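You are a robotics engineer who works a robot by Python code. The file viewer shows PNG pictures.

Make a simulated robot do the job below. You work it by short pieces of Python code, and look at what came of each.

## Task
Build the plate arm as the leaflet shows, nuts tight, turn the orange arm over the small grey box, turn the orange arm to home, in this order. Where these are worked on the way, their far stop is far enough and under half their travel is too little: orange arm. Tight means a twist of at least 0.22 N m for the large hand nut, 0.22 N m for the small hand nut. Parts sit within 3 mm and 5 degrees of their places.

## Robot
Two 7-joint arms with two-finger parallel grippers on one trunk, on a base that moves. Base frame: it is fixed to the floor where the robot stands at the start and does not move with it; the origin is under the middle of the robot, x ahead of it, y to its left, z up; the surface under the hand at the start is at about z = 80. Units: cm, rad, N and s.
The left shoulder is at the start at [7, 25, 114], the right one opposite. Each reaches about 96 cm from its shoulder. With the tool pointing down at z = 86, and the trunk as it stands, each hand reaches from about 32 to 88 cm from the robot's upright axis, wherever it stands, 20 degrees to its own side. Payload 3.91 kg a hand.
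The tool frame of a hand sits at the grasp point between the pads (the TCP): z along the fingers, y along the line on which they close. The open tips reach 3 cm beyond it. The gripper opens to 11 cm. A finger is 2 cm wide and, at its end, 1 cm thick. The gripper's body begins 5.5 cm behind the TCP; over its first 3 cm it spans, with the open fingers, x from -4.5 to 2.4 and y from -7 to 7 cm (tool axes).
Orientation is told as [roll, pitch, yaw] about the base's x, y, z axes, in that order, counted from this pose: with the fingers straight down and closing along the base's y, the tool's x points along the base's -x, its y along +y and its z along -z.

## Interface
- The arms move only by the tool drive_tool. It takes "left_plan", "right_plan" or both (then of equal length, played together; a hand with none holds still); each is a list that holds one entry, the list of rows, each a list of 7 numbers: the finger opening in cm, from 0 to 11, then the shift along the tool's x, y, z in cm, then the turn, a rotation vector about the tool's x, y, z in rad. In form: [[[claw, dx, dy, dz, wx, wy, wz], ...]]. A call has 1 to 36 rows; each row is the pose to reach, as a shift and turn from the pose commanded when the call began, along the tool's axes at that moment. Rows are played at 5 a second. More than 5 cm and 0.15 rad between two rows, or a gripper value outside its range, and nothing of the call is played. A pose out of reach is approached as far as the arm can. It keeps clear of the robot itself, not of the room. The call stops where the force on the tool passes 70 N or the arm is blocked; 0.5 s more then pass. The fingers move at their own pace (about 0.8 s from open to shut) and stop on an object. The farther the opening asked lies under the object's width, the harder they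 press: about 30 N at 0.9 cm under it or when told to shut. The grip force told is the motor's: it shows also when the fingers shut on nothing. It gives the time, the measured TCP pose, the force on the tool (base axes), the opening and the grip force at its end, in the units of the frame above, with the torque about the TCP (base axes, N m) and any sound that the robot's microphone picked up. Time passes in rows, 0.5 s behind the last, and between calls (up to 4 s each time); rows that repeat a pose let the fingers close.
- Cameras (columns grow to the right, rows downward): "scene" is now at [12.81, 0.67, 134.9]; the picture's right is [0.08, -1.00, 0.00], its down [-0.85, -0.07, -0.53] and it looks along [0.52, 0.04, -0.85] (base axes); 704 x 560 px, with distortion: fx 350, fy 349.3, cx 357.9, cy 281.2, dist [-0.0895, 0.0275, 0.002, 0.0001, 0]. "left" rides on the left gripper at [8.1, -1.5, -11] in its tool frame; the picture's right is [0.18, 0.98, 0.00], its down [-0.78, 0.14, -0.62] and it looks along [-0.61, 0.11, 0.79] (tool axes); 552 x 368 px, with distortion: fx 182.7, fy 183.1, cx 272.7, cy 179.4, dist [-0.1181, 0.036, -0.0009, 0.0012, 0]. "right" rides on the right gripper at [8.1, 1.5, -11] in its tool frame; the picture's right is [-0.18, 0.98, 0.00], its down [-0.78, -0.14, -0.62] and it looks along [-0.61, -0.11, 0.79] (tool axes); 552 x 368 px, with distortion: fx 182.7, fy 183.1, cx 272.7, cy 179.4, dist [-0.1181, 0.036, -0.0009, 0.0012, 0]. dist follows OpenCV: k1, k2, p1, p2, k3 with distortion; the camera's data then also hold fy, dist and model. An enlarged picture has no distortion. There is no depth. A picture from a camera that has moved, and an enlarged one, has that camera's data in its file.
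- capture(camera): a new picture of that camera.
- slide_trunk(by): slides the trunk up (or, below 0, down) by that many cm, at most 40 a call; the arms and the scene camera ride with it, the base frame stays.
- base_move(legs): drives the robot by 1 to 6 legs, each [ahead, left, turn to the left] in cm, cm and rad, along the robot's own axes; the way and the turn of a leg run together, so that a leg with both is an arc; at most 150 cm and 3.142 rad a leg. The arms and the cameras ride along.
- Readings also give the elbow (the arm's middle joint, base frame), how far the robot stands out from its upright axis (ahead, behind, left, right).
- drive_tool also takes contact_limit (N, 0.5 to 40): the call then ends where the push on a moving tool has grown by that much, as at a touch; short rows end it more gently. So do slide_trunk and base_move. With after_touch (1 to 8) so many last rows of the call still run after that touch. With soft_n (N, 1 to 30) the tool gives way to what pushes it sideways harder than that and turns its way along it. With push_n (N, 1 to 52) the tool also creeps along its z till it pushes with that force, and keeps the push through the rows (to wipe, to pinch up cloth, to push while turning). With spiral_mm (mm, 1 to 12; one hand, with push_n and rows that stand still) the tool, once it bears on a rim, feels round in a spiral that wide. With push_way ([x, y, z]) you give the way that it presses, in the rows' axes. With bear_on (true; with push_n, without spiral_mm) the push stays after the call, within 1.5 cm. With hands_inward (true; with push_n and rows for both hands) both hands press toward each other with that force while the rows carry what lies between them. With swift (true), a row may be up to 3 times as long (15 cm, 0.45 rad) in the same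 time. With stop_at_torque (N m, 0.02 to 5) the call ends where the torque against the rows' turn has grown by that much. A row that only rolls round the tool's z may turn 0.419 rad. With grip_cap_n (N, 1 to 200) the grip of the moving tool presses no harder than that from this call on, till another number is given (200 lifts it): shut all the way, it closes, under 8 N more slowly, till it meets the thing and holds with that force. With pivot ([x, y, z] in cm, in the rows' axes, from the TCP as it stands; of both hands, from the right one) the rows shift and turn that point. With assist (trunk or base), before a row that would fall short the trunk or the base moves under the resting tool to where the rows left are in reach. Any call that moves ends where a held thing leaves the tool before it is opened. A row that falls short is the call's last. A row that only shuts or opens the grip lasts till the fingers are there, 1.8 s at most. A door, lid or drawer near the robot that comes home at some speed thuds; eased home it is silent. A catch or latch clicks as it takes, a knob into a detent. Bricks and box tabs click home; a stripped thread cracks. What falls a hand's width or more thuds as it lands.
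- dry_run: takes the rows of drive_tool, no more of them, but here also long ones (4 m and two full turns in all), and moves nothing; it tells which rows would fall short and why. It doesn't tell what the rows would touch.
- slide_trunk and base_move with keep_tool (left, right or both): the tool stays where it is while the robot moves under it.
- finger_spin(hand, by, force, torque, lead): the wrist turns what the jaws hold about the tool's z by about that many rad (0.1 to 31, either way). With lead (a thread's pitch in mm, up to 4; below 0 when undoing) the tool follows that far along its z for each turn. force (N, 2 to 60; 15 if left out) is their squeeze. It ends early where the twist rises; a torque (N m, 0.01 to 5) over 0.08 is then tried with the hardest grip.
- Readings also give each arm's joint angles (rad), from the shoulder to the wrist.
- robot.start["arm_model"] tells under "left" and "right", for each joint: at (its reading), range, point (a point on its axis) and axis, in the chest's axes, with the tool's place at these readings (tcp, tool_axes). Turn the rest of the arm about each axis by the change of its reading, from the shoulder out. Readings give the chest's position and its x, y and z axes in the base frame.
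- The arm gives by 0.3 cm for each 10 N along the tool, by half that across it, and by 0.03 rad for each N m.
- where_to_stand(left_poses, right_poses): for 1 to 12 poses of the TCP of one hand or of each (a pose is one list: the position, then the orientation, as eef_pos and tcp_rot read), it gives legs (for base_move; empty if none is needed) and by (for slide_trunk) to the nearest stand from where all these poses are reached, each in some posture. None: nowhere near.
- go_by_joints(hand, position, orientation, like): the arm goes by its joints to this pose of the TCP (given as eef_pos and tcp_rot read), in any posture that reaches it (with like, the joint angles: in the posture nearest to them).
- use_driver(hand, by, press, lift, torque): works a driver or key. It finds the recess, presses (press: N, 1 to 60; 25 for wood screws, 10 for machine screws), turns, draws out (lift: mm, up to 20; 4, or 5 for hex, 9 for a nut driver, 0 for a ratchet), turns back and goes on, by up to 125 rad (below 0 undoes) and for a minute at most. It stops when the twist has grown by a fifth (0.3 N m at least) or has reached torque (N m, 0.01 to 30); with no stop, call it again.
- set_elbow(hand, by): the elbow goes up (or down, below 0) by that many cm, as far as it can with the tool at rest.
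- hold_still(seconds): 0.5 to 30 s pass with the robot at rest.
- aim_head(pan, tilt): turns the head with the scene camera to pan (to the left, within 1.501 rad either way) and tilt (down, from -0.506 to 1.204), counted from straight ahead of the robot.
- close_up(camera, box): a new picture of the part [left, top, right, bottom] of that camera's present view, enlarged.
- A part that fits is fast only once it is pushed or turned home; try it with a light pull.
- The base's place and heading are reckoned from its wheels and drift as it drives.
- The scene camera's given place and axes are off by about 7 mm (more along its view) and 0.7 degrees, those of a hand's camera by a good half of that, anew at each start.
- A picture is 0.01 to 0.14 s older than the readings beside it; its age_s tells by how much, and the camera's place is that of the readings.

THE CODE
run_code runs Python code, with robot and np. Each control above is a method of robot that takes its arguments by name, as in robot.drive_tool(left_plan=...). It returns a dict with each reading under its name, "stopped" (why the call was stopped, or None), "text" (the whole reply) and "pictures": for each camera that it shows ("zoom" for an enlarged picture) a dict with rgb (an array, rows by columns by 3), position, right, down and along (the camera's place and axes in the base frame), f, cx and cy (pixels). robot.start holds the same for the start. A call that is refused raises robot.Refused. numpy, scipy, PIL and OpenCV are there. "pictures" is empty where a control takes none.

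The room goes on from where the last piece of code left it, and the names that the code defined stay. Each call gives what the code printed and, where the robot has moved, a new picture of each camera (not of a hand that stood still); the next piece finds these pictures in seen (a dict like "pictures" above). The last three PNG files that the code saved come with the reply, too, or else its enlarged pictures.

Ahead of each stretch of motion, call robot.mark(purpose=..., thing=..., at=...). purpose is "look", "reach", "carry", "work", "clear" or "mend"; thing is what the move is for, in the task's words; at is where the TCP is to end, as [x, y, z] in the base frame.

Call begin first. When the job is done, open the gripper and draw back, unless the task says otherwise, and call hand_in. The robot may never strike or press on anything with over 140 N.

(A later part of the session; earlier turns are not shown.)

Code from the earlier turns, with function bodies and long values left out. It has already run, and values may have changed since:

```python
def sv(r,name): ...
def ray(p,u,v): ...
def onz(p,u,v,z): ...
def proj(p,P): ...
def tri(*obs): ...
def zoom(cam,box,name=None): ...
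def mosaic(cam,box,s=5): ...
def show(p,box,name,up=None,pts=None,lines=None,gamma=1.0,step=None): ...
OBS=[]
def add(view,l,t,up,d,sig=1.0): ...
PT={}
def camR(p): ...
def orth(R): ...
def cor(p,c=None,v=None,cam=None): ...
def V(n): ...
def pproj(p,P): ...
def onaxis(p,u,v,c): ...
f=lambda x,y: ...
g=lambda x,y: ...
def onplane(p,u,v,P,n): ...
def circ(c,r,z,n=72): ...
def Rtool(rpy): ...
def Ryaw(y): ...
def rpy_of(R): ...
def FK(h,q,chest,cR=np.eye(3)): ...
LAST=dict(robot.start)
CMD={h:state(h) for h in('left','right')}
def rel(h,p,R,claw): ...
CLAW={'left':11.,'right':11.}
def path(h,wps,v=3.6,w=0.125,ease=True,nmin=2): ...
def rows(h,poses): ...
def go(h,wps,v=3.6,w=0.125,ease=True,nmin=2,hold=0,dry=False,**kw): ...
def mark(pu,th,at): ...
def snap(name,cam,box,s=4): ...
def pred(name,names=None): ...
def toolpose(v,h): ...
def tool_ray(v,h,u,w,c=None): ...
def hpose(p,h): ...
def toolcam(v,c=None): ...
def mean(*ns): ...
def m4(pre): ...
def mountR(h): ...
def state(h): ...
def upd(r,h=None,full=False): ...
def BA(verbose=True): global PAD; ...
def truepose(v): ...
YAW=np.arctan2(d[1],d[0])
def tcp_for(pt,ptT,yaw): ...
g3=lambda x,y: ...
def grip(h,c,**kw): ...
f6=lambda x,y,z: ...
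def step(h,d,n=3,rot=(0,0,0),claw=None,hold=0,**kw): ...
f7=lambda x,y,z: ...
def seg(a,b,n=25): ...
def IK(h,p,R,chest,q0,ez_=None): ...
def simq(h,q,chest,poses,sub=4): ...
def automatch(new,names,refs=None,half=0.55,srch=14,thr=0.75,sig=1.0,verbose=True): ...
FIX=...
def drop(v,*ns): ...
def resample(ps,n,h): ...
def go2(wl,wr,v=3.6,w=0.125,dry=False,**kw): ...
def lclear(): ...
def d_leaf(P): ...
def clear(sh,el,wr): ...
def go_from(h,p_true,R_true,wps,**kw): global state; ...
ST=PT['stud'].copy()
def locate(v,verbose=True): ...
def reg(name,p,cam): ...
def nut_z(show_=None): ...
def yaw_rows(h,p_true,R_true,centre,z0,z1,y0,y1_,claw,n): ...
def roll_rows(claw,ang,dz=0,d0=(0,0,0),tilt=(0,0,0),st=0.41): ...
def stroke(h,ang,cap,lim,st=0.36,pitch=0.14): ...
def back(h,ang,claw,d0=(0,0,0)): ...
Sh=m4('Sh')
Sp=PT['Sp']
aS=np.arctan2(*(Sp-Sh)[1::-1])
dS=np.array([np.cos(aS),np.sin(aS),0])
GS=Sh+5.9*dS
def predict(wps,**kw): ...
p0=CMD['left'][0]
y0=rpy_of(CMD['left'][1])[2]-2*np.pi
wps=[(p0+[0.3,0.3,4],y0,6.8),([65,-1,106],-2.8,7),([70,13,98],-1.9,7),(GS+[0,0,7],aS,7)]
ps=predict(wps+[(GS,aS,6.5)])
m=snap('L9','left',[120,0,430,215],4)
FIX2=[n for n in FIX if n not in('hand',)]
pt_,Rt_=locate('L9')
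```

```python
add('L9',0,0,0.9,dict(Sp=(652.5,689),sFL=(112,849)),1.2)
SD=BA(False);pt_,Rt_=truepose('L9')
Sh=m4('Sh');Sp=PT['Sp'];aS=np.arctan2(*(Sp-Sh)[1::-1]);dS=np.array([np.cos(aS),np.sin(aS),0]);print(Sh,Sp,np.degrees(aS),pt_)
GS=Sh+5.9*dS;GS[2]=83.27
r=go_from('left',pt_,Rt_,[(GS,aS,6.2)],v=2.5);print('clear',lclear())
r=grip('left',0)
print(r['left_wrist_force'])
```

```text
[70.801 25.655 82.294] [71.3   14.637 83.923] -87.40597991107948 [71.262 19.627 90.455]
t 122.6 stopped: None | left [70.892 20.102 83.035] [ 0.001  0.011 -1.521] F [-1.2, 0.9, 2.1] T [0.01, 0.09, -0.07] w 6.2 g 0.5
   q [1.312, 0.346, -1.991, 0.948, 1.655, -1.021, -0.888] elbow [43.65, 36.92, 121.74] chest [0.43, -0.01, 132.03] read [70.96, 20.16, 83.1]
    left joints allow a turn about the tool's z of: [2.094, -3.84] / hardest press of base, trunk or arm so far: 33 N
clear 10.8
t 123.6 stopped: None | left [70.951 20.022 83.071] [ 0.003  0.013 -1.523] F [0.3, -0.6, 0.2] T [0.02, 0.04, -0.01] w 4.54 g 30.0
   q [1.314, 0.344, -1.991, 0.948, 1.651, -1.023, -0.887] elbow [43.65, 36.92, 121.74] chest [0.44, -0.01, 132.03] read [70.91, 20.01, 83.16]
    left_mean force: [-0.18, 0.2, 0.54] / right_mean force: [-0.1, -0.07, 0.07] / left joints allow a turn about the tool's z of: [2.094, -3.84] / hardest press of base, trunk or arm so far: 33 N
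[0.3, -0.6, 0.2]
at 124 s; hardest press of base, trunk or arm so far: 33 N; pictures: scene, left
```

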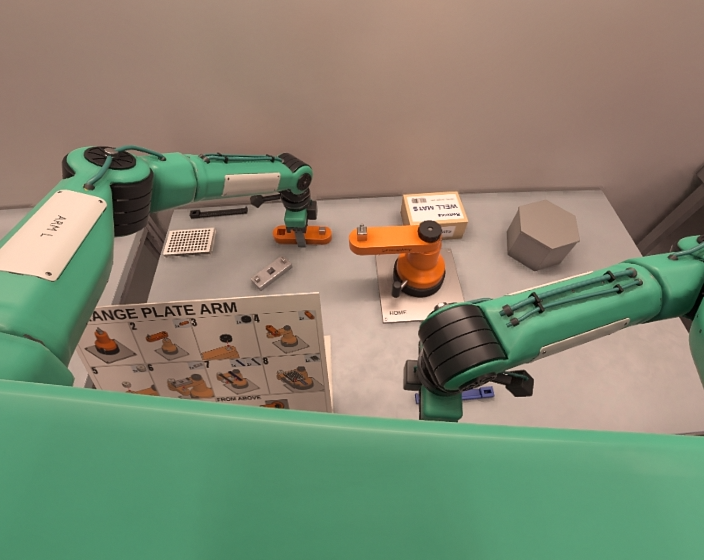

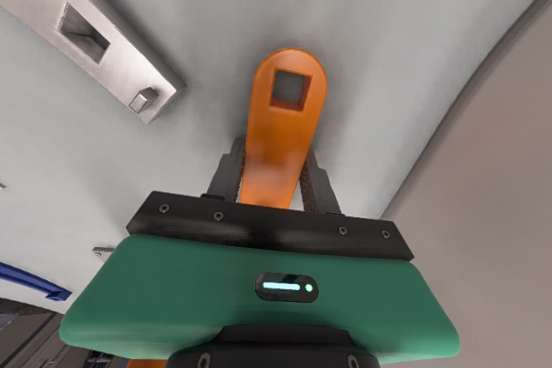

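```python
m=snap('L10','left',[60,0,350,150],5);automatch('L10',['Ph1','Ph2','Ph3','Ph4','Pc2','Pc3','ShFL','ShFR','ShNL','ShNR'],refs=['L9'],srch=25)
tc=toolcam('L10');zS=CMD['left'][0][2]-82.29
hS=np.mean([onz(tc,o[2],o[3],zS) for o in OBS if o[0]=='L10' and o[1][:2]=='Sh'],0);print([o[1] for o in OBS if o[0]=='L10'],hS)
drop('L10','ShFL','ShFR','ShNL','ShNR')
S12=V('S12')
for z in(100.5,100.7,100.9): q=onz(S12,313.5,249,z);print(q,np.linalg.norm((q-ST)[:2]),np.degrees(np.arctan2(*(q-ST)[1::-1])))
show(m,[0,0,m['rgb'].shape[1],m['rgb'].shape[0]],'a.png',up=0.8,pts=pproj(tc,[hS]))
```

```text
Ph1 L9 0.87 [ 2.3 -3.5]; Ph2 L9 0.92 [ 3.2 -3.2]; Ph3 L9 0.99 [-0.7 -2.3]; Pc2 L9 0.86 [-0.2 -4.8]; Pc3 L9 0.98 [ 0.6 -5.4]; ShFL L9 0.99 [-7.5 -5. ]; ShFR L9 0.98 [-7.6 -3.4]; ShNL L9 0.98 [-10.8  -7.1]; ShNR L9 0.91 [-11.4  -7. ]; 
['Ph1', 'Ph2', 'Ph3', 'Pc2', 'Pc3', 'ShFL', 'ShFR', 'ShNL', 'ShNR'] [ 5.674 -0.013  0.781]
[ 58.882   3.557 100.5  ] 13.93686146288668 97.16225538982566
[ 58.703   3.545 100.7  ] 13.94844120359391 97.8942213030558
[ 58.525   3.533 100.9  ] 13.962293422810962 98.62485388678054
at 124 s; hardest press of base, trunk or arm so far: 33 N; pictures: a.png
```

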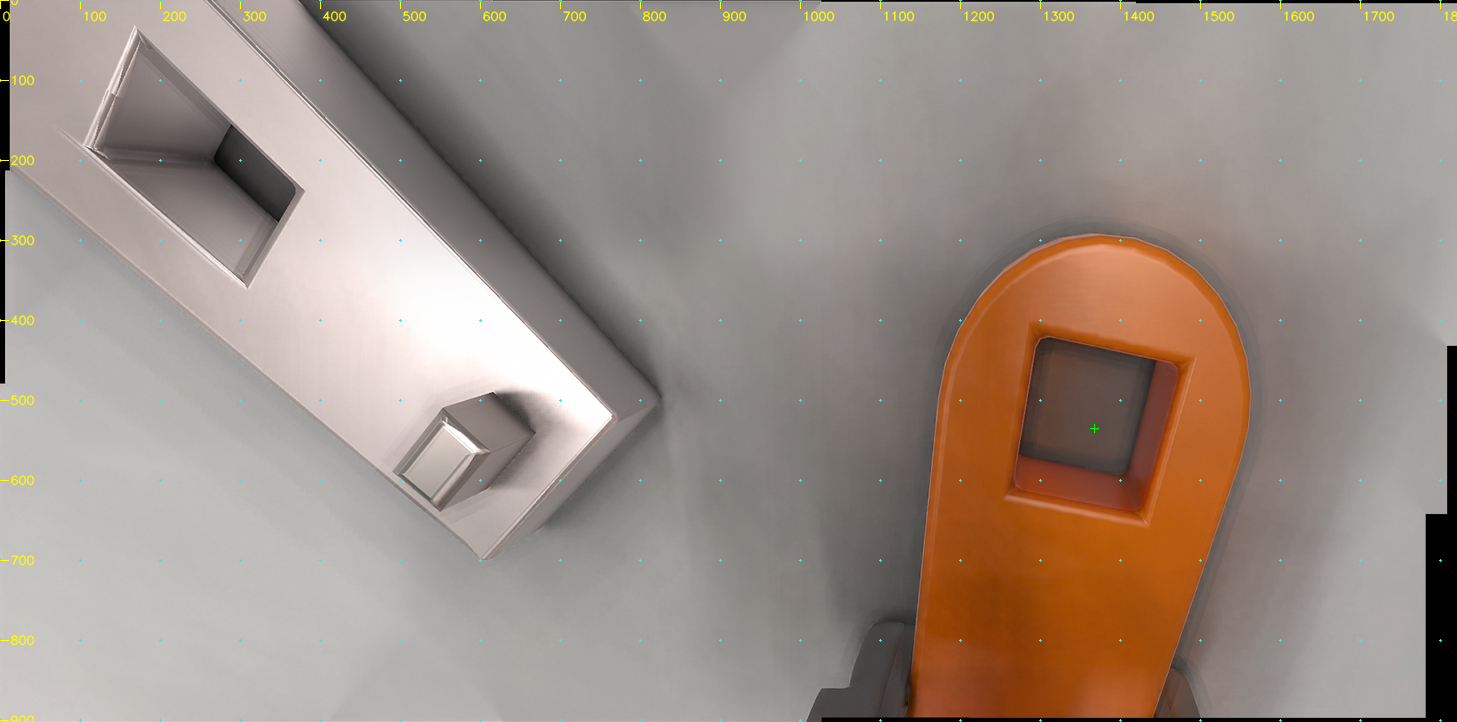

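```python
ST2=np.array([58.55,3.55,100.85]);y2=YAW-np.pi
hSb=hS+[0,0,2.29]
T=tcp_for(ST2+[0,0,0.9],hSb,y2);print(T)
p0=CMD['left'][0]
wps=[(p0+[-0.3,-0.1,5],aS,0),(p0+[-3.5,-2,16],aS-0.3,0),([60,11.5,106.5],-2.35,0),(T+[1.3,1.8,1.6],y2+0.12,0),(T,y2,0)]
ps=predict(wps,v=3.2,w=0.11)
for p,R,c in ps[4:]: print(p.round(1),'hole',(p+R@hSb).round(1),'far',(p+R@(hSb+[-11,0,0])).round(1))
mark('carry','short orange link',tcp_for([ST2[0],ST2[1],96.8],hSb,y2))
r=go('left',wps,v=3.2,w=0.11);print('clear',lclear())
m=snap('L11','left',[240,30,340,130],6)
show(m,[0,0,m['rgb'].shape[1],m['rgb'].shape[0]],'a.png',up=1.2)
```

```text
[ 52.939   2.708 104.821]
18 every row is in reach
clear [11.3, 12.8, 14.6, 16.2, 17.7, 19.0, 20.1, 21.0, 21.8, 22.3, 22.5, 22.5, 22.1, 21.4, 20.7, 20.1, 19.0, 18.4]
end q [ 1.668  0.354 -1.91   1.777  1.604 -1.254 -1.593] elbow [ 45.04   37.05  135.287]
[68.7 18.8 96.2] hole [69.5 24.5 93.1] far [68.  13.6 93.1]
[67.6 18.1 98.8] hole [68.9 23.6 95.7] far [66.3 12.9 95.7]
[ 66.2  17.1 101.1] hole [68.1 22.4 98.1] far [64.4 12.1 98.1]
[ 64.6  15.8 103.2] hole [ 67.1  20.9 100.1] far [ 62.3  11.  100.1]
[ 63.   14.4 104.9] hole [ 66.   19.2 101.8] far [ 60.1   9.9 101.8]
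[ 61.4  12.9 106.1] hole [ 65.   17.4 103. ] far [ 58.1   8.8 103. ]
[ 60.   11.5 106.5] hole [ 64.   15.5 103.4] far [ 56.2   7.7 103.4]
[ 58.7  10.1 106.5] hole [ 63.1  13.7 103.4] far [ 54.6   6.8 103.4]
[ 57.5   8.7 106.5] hole [ 62.3  11.8 103.4] far [ 53.1   5.8 103.4]
[ 56.4   7.3 106.5] hole [ 61.4   9.9 103.4] far [ 51.6   4.9 103.4]
[ 55.3   5.8 106.5] hole [ 60.6   7.9 103.4] far [ 50.3   4.  103.4]
[ 54.1   4.3 106.4] hole [ 59.6   5.8 103.3] far [ 48.9   3.  103.3]
[ 53.3   3.2 105.4] hole [ 58.9   4.2 102.3] far [ 48.    2.3 102.3]
[ 52.9   2.7 104.8] hole [ 58.6   3.5 101.8] far [ 47.7   1.9 101.8]
t 127.7 stopped: None | left [ 52.85    2.667 104.962] [ 0.002 -0.002 -2.99 ] F [-0.4, -0.2, -2.5] T [0.0, 0.0, 0.03] w 4.54 g 30.1
   q [1.667, 0.358, -1.904, 1.789, 1.597, -1.257, -1.578] elbow [45.13, 37.14, 135.77] chest [0.48, -0.11, 132.48] read [52.93, 2.7, 104.93]
    left joints allow a turn about the tool's z of: [1.396, -4.538] / hardest press of base, trunk or arm so far: 33 N
clear 18.8
at 128 s; hardest press of base, trunk or arm so far: 33 N; pictures: scene, left, a.png
```

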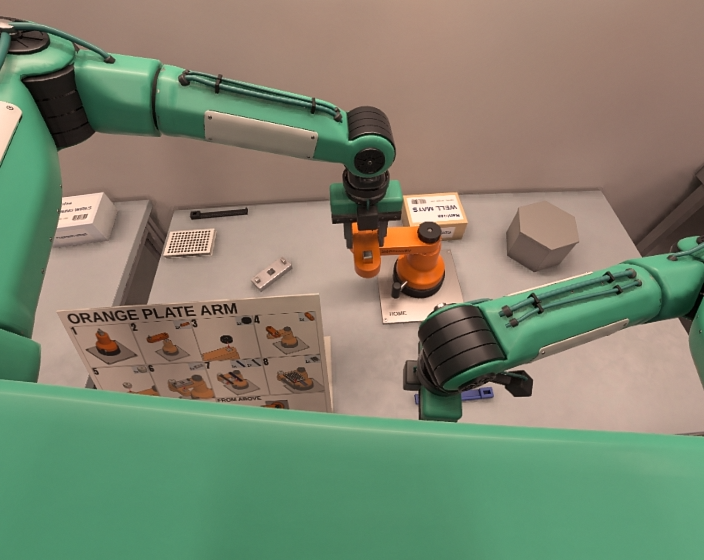

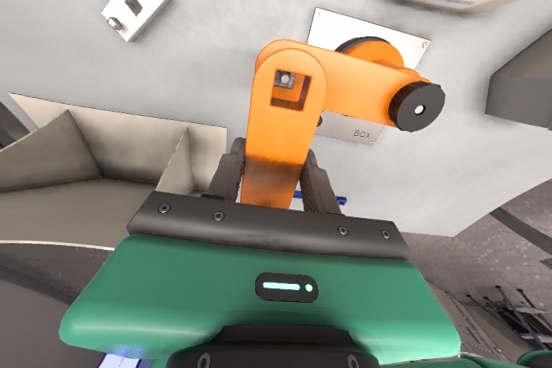

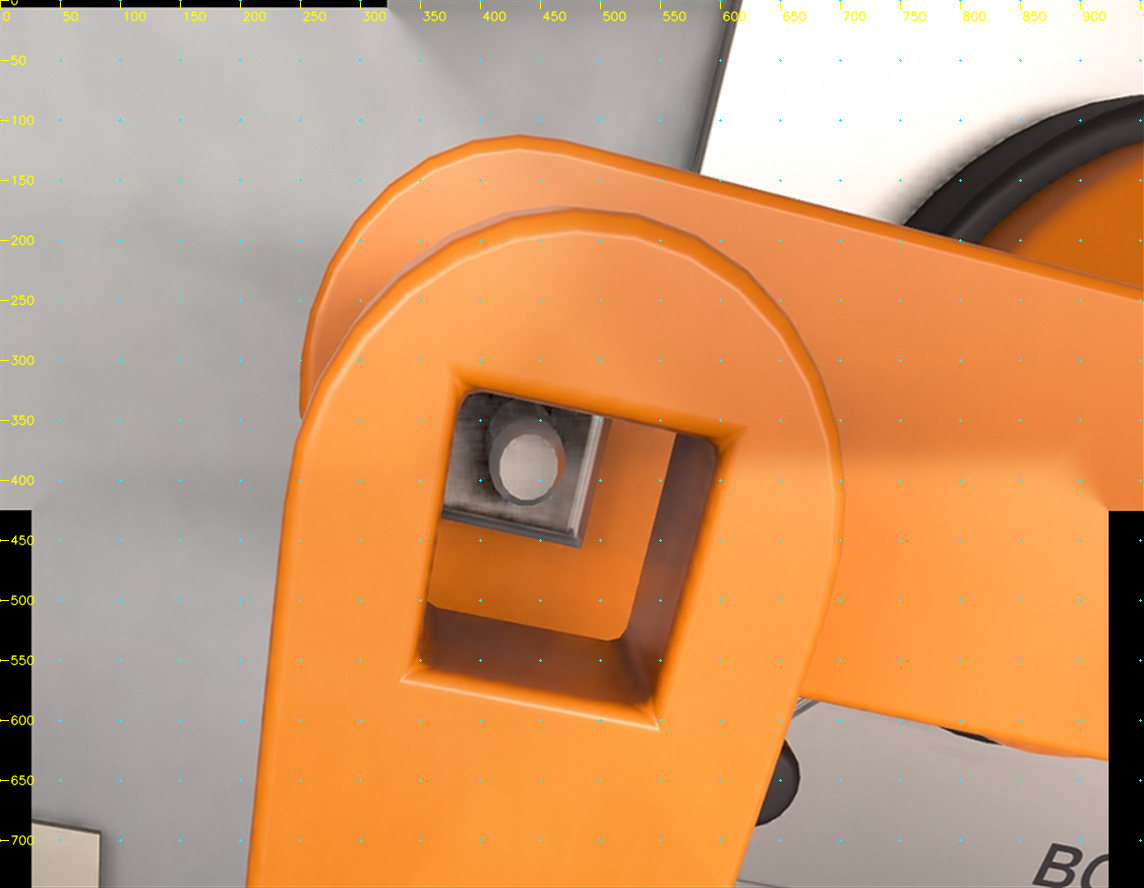

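```python
tc=toolcam('L11');f_=lambda x,y,z:onz(tc,x/1.2,y/1.2,z);zh=CMD['left'][0][2]
cs=np.array([f_(x,y,0.78) for x,y in[(449,365),(748,427),(660,731),(399,681)]]);hS=cs.mean(0);print('hole',hS,cs[:,:2].ravel())
print('stud',f_(529,467,zh-100.85),'peg corner',f_(580,547,zh-98.85),f_(445,519,zh-98.85),f_(610,420,zh-98.85))
a=f_(700,177,zh-96.7);b=f_(1140,290,zh-96.7);print('long link edge',a,b,np.degrees(np.arctan2(*(b-a)[1::-1])))
```

```text
hole [ 5.626 -0.011  0.78 ] [ 6.784 -1.172  6.8    1.152  4.457  1.143  4.464 -1.169]
stud [ 5.754 -0.147  4.112] peg corner [4.764 0.8   6.112] [ 4.771 -0.814  6.112] [6.077 0.811 6.112]
long link edge [8.352 1.483 8.262] [8.271 6.951 8.262] 90.84492285208003
at 128 s; hardest press of base, trunk or arm so far: 33 N; pictures: none, as the robot has not moved
```

```python
r=step('left',[0.13,-0.2,2.55],n=4,rot=(0,0,0.008))
m=snap('L12','left',[240,30,340,130],6)
show(m,[250,200,750,700],'a.png',up=2)
```

```text
t 128.7 stopped: None | left [ 53.106   2.963 102.475] [ 0.003 -0.004 -2.998] F [0.8, -0.5, -1.8] T [0.02, -0.01, 0.0] w 4.54 g 30.3
   q [1.627, 0.356, -1.923, 1.775, 1.557, -1.23, -1.588] elbow [45.03, 37.09, 133.7] chest [0.36, -0.05, 132.4] read [53.1, 2.99, 102.24]
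    left joints allow a turn about the tool's z of: [1.396, -4.538] / hardest press of base, trunk or arm so far: 33 N
at 129 s; hardest press of base, trunk or arm so far: 33 N; pictures: scene, left, a.png
```

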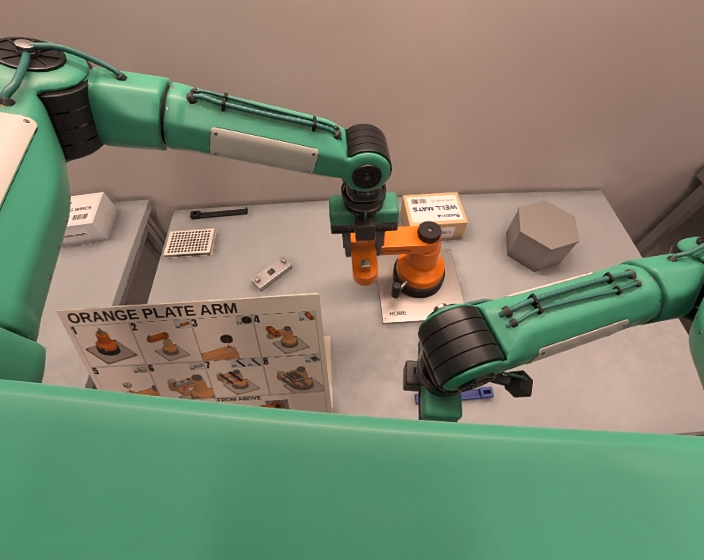

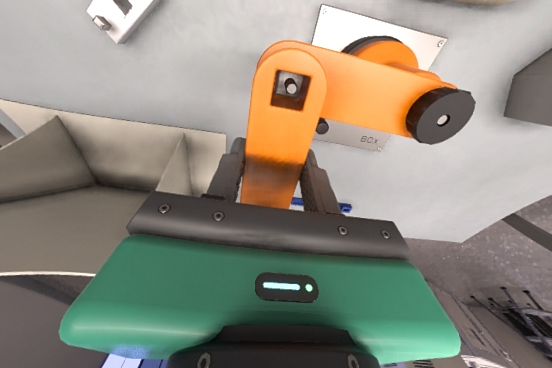

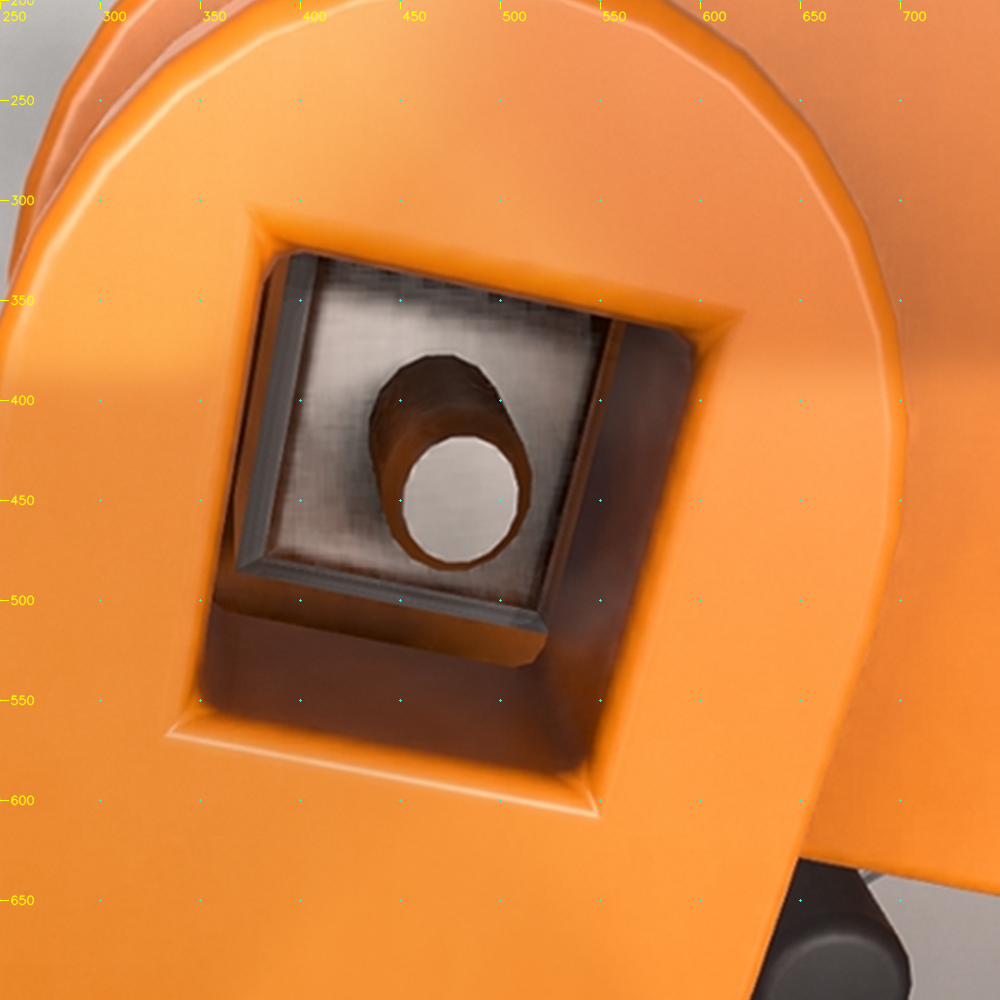

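```python
tc=toolcam('L12');f_=lambda x,y,z:onz(tc,250+x/2,200+y/2,z)
for zh in(102.4,102.25):
    print('stud',f_(461,500,zh-100.85),'peg',f_(235,570,zh-98.85),f_(547,632,zh-98.85),f_(291,255,zh-98.85))
print('hole top',np.mean([f_(x,y,0.78) for x,y in[(247,203),(746,311),(599,817),(165,736)]],0),'hole bottom edge',f_(215,604,3.07),f_(505,666,3.07),f_(625,325,3.07),f_(550,610,3.07))
```

```text
stud [5.661 0.154 1.55 ] peg [ 4.674 -0.843  3.55 ] [4.672 1.115 3.55 ] [ 6.34  -0.831  3.55 ]
stud [5.688 0.135 1.4  ] peg [ 4.708 -0.85   3.4  ] [4.706 1.088 3.4  ] [ 6.356 -0.838  3.4  ]
hole top [ 5.632 -0.016  0.78 ] hole bottom edge [ 4.578 -0.946  3.07 ] [4.548 0.833 3.07 ] [6.399 1.025 3.07 ] [4.902 1.014 3.07 ]
at 129 s; hardest press of base, trunk or arm so far: 33 N; pictures: none, as the robot has not moved
```

```python
rs=[[0,0.07,0.14,z,0,0,0] for z in(0.0,0.1,0.3,0.6,0.9,1.3,1.7,2.1,2.4,2.65)]
r=robot.drive_tool(left_plan=[rs],contact_limit=5);upd(r,'left')
m=snap('L13','left',[240,30,340,130],6)
show(m,[250,200,750,700],'a.png',up=2)
zoom('scene',[325,190,455,295],'b.png')
```

```text
t 130.2 stopped: stopped in row 5 (left hand): the force on the tool changed by as much as was asked; the commanded pose now lies on the row's line, as far along as the tool got | left [ 53.139   2.785 102.145] [ 0.003 -0.003 -2.998] F [0.2, 1.3, -1.9] T [0.04, -0.04, 0.0] w 4.54 g 29.8
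   q [1.62, 0.353, -1.923, 1.765, 1.552, -1.229, -1.59] elbow [45.11, 36.92, 133.52] chest [0.34, -0.06, 132.4] read [53.22, 2.85, 101.92]
    left joints allow a turn about the tool's z of: [1.396, -4.538] / hardest press of base, trunk or arm so far: 33 N / stopped in row 5 (left hand): the force on the tool changed by as much as was asked; the commanded pose now lies on the row's line, as far along as the tool got
at 130 s; hardest press of base, trunk or arm so far: 33 N; pictures: scene, left, a.png, b.png
```

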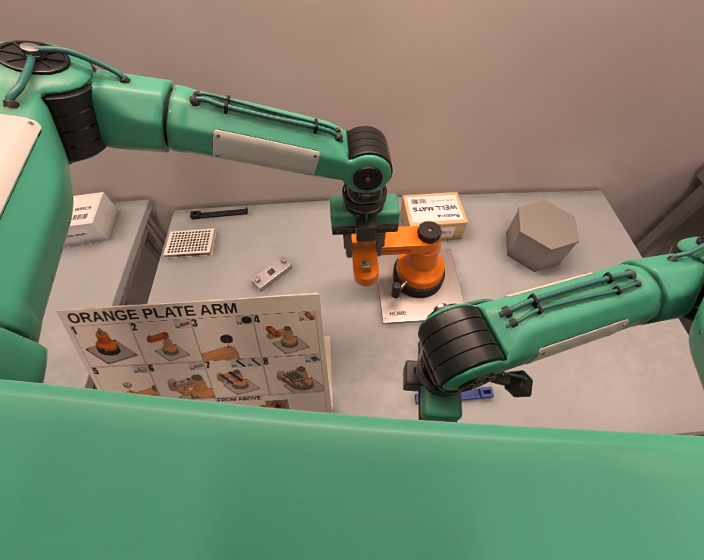

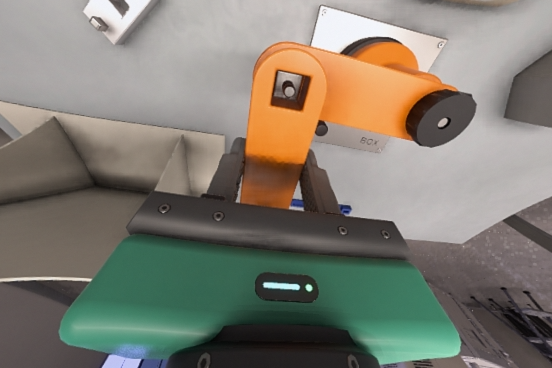

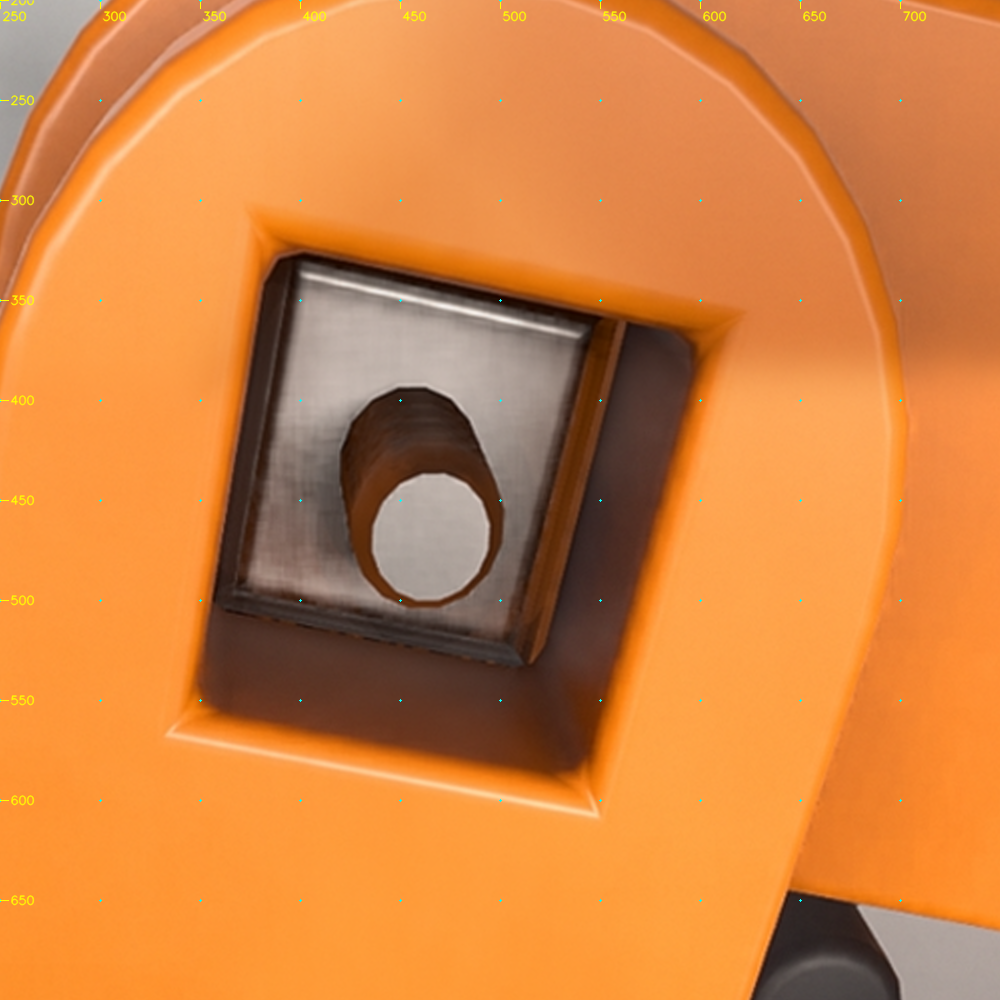

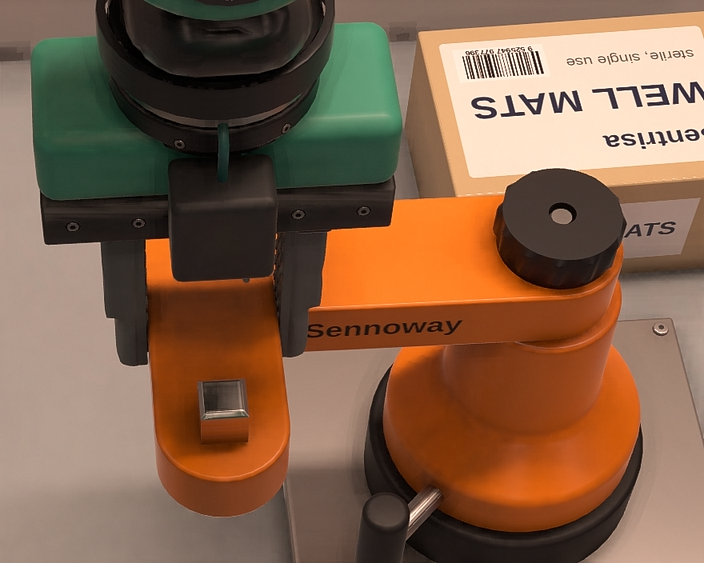

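```python
rs=[[0,-0.03,-0.06,z,0,0,0] for z in(0.0,0.2,0.5,0.9,1.3,1.7,2.0,2.3)]
r=robot.drive_tool(left_plan=[rs],contact_limit=6);upd(r,'left')
m=snap('L14','left',[240,30,340,130],6)
show(m,[250,200,750,700],'a.png',up=2)
zoom('scene',[325,190,455,295],'b.png')
```

```text
t 132.2 stopped: None | left [53.112  2.809 99.948] [ 0.003  0.008 -3.004] F [-1.4, -1.9, 2.7] T [0.07, -0.25, -0.08] w 4.54 g 30.3
   q [1.587, 0.346, -1.941, 1.754, 1.506, -1.206, -1.585] elbow [45.27, 36.62, 132.14] chest [0.38, -0.11, 132.39] read [53.03, 2.84, 99.85]
    left joints allow a turn about the tool's z of: [1.396, -4.538] / hardest press of base, trunk or arm so far: 33 N
at 132 s; hardest press of base, trunk or arm so far: 33 N; pictures: scene, left, a.png, b.png
```

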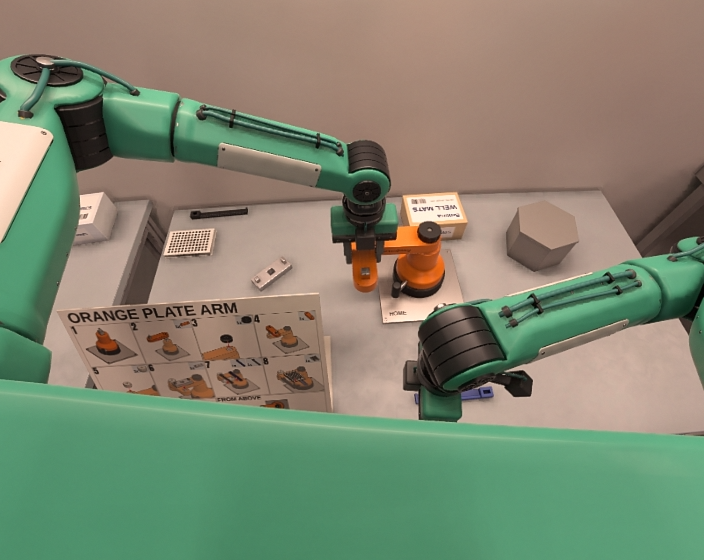

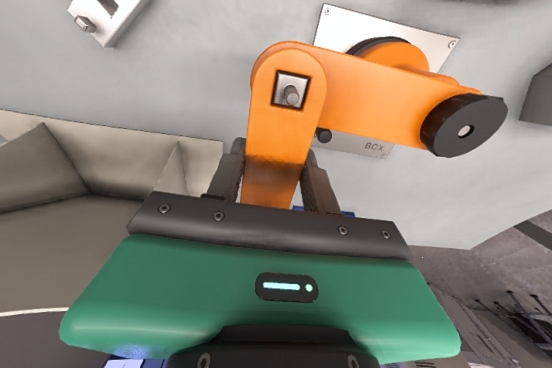

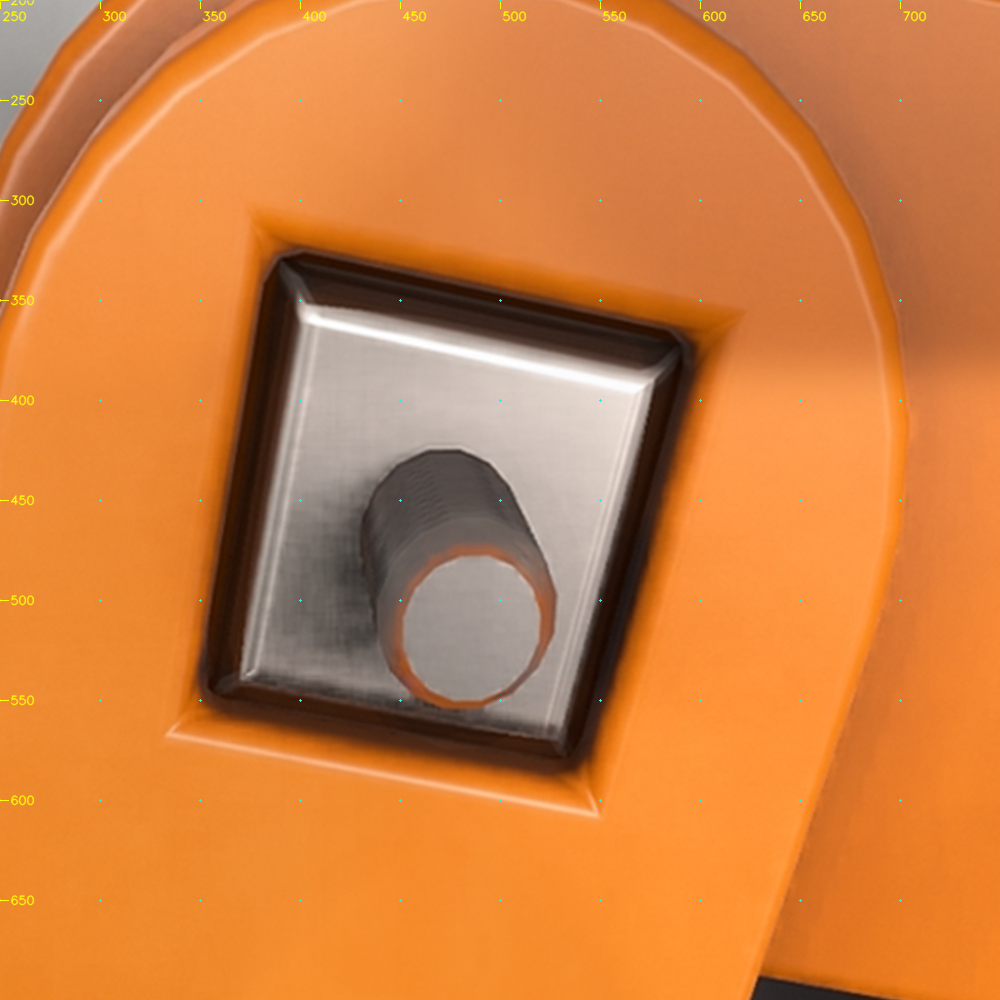

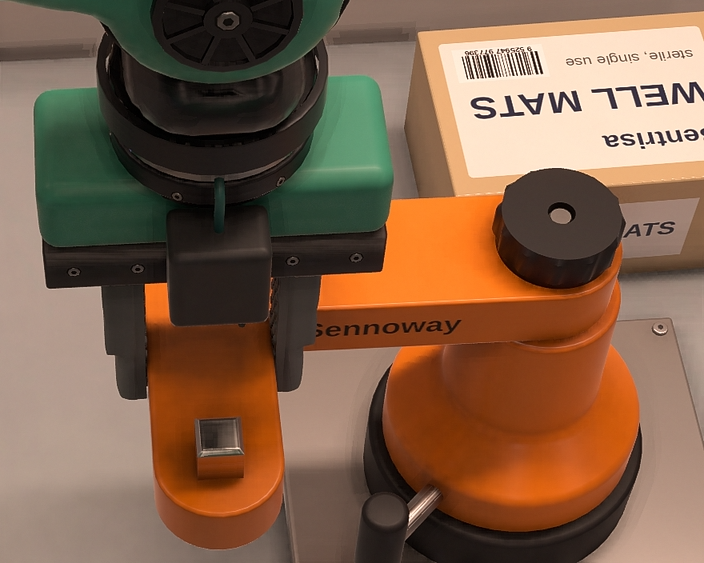

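```python
p0=CMD['left'][0]
mark('clear','short orange link',p0+[0,0,5])
r=grip('left',6.4)
PH=mean('Ph1','Ph2','Ph3','Ph4');d=mean('Pc1','Pc4')-mean('Pc2','Pc3');aP=np.arctan2(d[1],d[0]);dP=np.array([np.cos(aP),np.sin(aP),0]);print(PH,np.degrees(aP),np.linalg.norm(d),np.linalg.norm(PT['Pc1']-PT['Pc4']))
GP=PH-2.0*dP;GP[2]=83.35;yP=aP-np.pi
WN=PT['wnut'].copy()
wl=[(p0+[0,0.1,4.5],y2,6.4),([55,11,106],-2.3,6.4),([58.5,21,100],-1.2,6.2),(GP+[0,0,8],yP,6.0)]
wr=[(WN+[0.6,-0.8,13],1.57,6.5),(WN+[0,0,8.5],1.57,6.0)]
predict(wl)
mark('reach','small hand nut',WN+[0,0,1.6])
r=go2(wl,wr);print('clear',lclear())
m=snap('R11','right',[200,20,400,200],5)
automatch('R11',['wnut','BFL','BFR','BNL','BNR','BhFL','BhFR','BhNL','BhNR'],srch=14)
show(m,[0,0,m['rgb'].shape[1],m['rgb'].shape[0]],'a.png',up=0.9,pts=list(pred('R11',['wnut','BtF','BtN']).values()))
```

```text
t 133.6 stopped: None | left [ 53.112   2.955 100.027] [-0.001  0.009 -3.009] F [0.3, 0.5, 0.1] T [0.0, 0.01, -0.03] w 6.45 g 0.0
   q [1.588, 0.344, -1.943, 1.756, 1.503, -1.208, -1.585] elbow [45.53, 36.52, 132.4] chest [0.44, -0.05, 132.42] read [53.05, 2.84, 99.84]
    left_mean force: [-0.11, -0.13, -0.59] / right_mean force: [-0.14, 0.39, -0.12] / left joints allow a turn about the tool's z of: [1.396, -4.538] / hardest press of base, trunk or arm so far: 33 N
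[58.7   25.904 81.736] 139.22540427073446 9.874759074233687 3.6744385725025293
22 every row is in reach
clear [16.0, 18.2, 18.9, 19.2, 19.5, 19.7, 20.0, 20.4, 20.6, 20.8, 20.8, 20.6, 20.4, 20.0, 19.6, 19.1, 18.6, 17.9, 16.8, 15.6, 14.7, 14.4]
end q [ 1.469  0.686 -2.017  1.558  1.491 -1.062  0.199] elbow [ 38.859  48.835 128.504]
t 139.1 stopped: None | left [60.168 24.742 90.93 ] [-0.01   0.004 -0.699] F [-0.7, 0.6, 0.2] T [-0.02, -0.01, 0.03] w 5.97 g 0.1
   q [1.45, 0.691, -2.0, 1.56, 1.48, -1.066, 0.211] elbow [38.86, 49.19, 128.14] chest [0.42, 0.2, 132.78] read [60.02, 24.5, 90.91]
    left joints allow a turn about the tool's z of: [3.142, -2.793] / right joints allow a turn about the tool's z of: [3.142, -4.189] / hardest press of base, trunk or arm so far: 33 N
t 139.1 stopped: None | right [24.217 -4.626 90.313] [-0.     0.001  1.573] F [0.7, -0.3, -0.2] T [0.0, -0.01, -0.03] w 5.98 g 0.0
   q [0.96, 0.408, -1.89, 2.299, 0.782, -1.567, 0.414] elbow [37.38, -39.12, 110.58] chest [0.42, 0.2, 132.78] read [24.19, -4.53, 90.15]
    left joints allow a turn about the tool's z of: [3.142, -2.793] / right joints allow a turn about the tool's z of: [3.142, -4.189] / hardest press of base, trunk or arm so far: 33 N
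clear 14.2
wnut S0 0.95 [-3.8  5.3];
at 139 s; hardest press of base, trunk or arm so far: 33 N; pictures: scene, right, left, a.png
```

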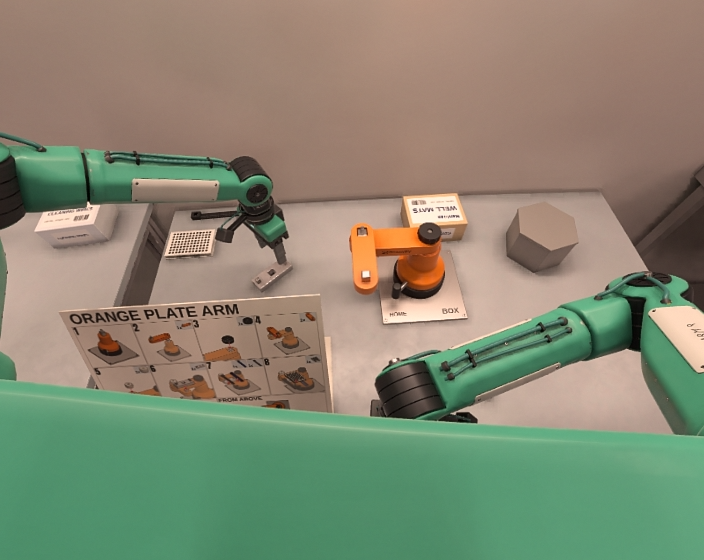

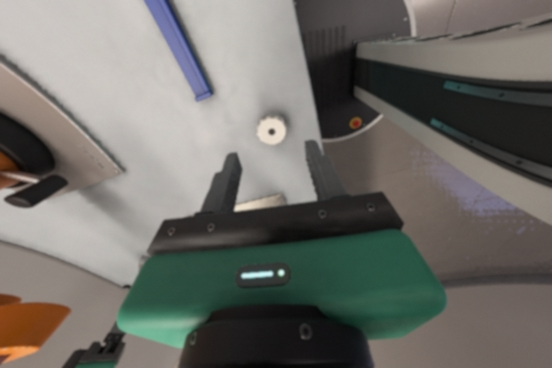

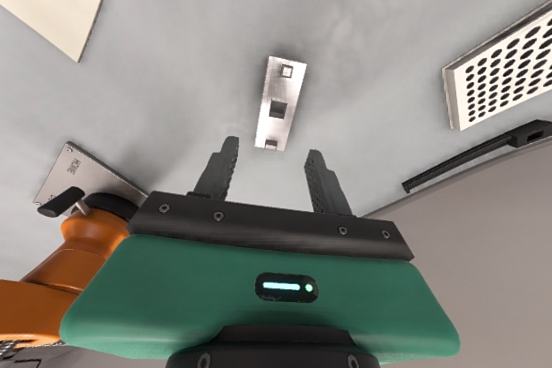

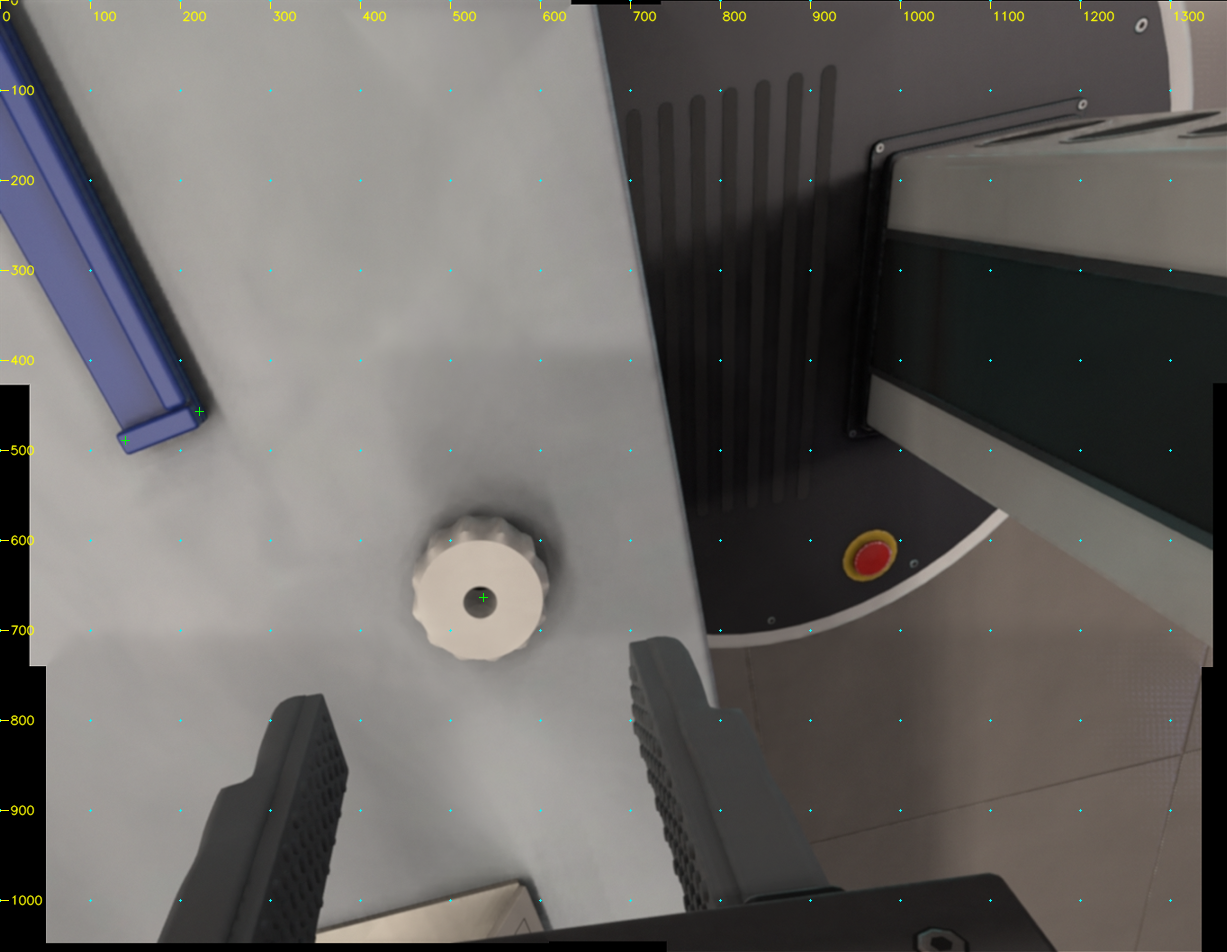

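```python
tc=toolcam('R11');c=onz(tc,480/.9,602/.9,90.27-81.7);print(c,'r',np.linalg.norm(onz(tc,543/.9,600/.9,c[2])-c))
rs=[[6.0-0.15*i,float(c[0]),float(c[1]),z,0,0,0] for i,z in enumerate((1.0,3.0,5.0,6.3,6.92))]
r=robot.drive_tool(right_plan=[rs]);CLAW['right']=5.4;upd(r,'right')
m=snap('R12','right',[215,110,330,200],5);tc=toolcam('R12');zt=CMD['right'][0][2]-81.7
show(m,[0,0,m['rgb'].shape[1],m['rgb'].shape[0]],'a.png',up=1.3,lines=[pproj(tc,circ([0,0],r_,zt)) for r_ in(0.43,1.6)])
```

```text
[-0.103 -0.017  8.57 ] r 1.6177057318057804
t 140.6 stopped: None | right [24.175 -4.653 83.416] [-0.002  0.005  1.563] F [0.9, -0.2, -0.4] T [0.0, -0.04, 0.0] w 5.37 g 0.1
   q [0.878, 0.408, -1.955, 2.149, 0.667, -1.459, 0.365] elbow [35.49, -39.22, 108.39] chest [0.42, 0.21, 132.78] read [24.13, -4.56, 83.35]
    right joints allow a turn about the tool's z of: [4.189, -4.014] / hardest press of base, trunk or arm so far: 33 N
at 141 s; hardest press of base, trunk or arm so far: 33 N; pictures: scene, right, a.png
```

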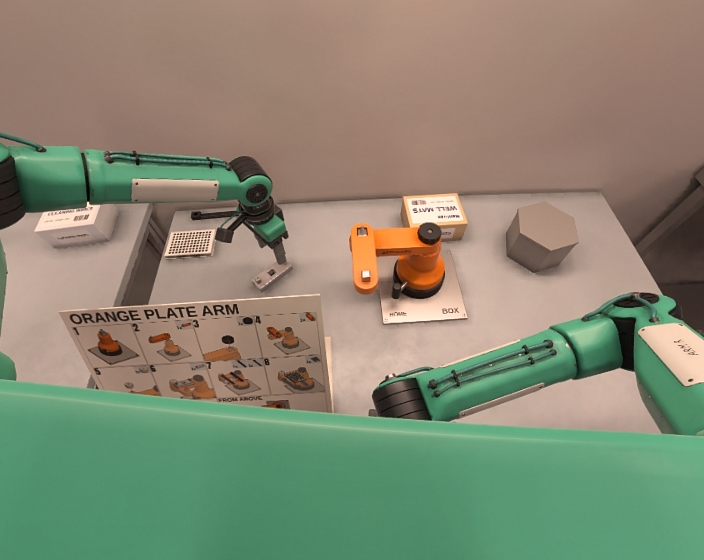

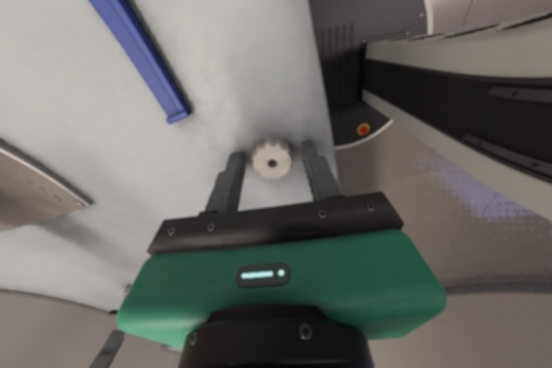

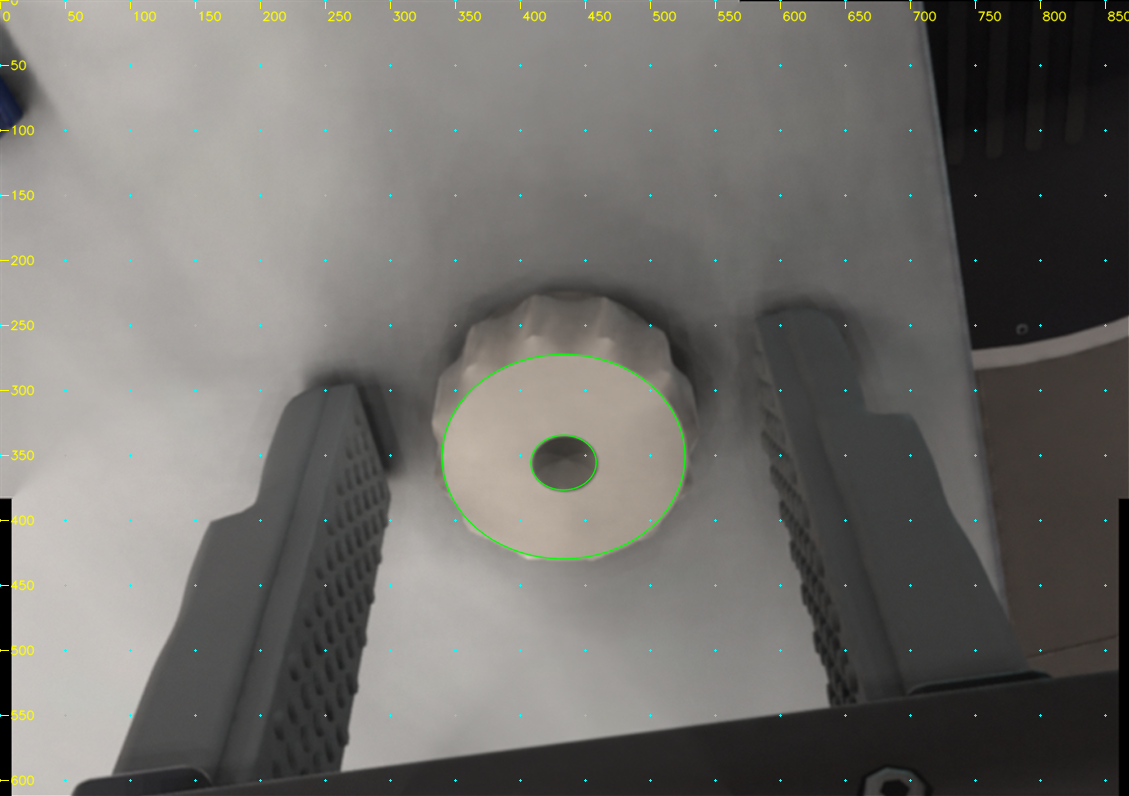

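```python
r=robot.drive_tool(right_plan=[[[4.4,0,0,0.08,0,0,0],[0,0,0,0.08,0,0,0]]]);CLAW['right']=0;upd(r,'right')
p0=CMD['right'][0];zN=p0[2]-81.7
wps=[(p0+[0.5,-0.2,5],1.57,0),([30,-6,98],1.7,0),([42,-5,108],1.95,0),([54,1,110.2],2.22,0),([ST2[0],ST2[1],109.3],2.3,0)]
go('right',wps,dry=True)
mark('carry','small hand nut',[ST2[0],ST2[1],103.6])
r=go('right',wps)
m=snap('R13','right',[140,0,440,215],5)
automatch('R13',['sFL','sFR','sNL','sNR','Ph1','Ph2','Ph3','Ph4','Pc1','Pc2','Pc3','Pc4'],srch=10)
show(m,[0,0,m['rgb'].shape[1],m['rgb'].shape[0]],'a.png',up=0.8,pts=list(pred('R13',['sFL','sFR','sNL','sNR','stud']).values())+[pproj(V('R13'),ST2)[0]])
```

```text
t 141.9 stopped: None | right [23.972 -4.602 83.208] [ 0.001 -0.002  1.564] F [0.3, 0.0, 2.7] T [0.02, -0.05, 0.0] w 3.38 g 30.3
   q [0.874, 0.414, -1.955, 2.15, 0.661, -1.447, 0.361] elbow [35.4, -39.53, 108.42] chest [0.41, 0.21, 132.78] read [23.99, -4.57, 83.13]
    right joints allow a turn about the tool's z of: [4.189, -4.014] / hardest press of base, trunk or arm so far: 33 N
17 every row is in reach
t 145.9 stopped: None | right [ 58.706   4.086 109.299] [-0.003  0.009  2.303] F [0.8, -0.1, -0.3] T [-0.02, 0.02, -0.03] w 3.38 g 29.6
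   q [1.461, 0.204, -1.532, 1.517, 1.45, -1.58, -0.995] elbow [46.29, -31.21, 128.43] chest [0.51, 0.15, 132.75] read [58.53, 4.14, 109.31]
    right joints allow a turn about the tool's z of: [4.189, -1.92] / hardest press of base, trunk or arm so far: 33 N
sFL L7 0.94 [-6.6 -2.7]; sNL L7 0.89 [-6.4 -1.1]; Ph2 R10 1.00 [-4.6 -0.8]; Ph3 R10 0.99 [-6.1 -0.7]; Ph4 R10 0.99 [-7.1 -0.7]; Pc2 R10 0.95 [-8.4 -2.6]; Pc3 L5 0.91 [-4.6 -2. ];
at 146 s; hardest press of base, trunk or arm so far: 33 N; pictures: scene, right, a.png
```

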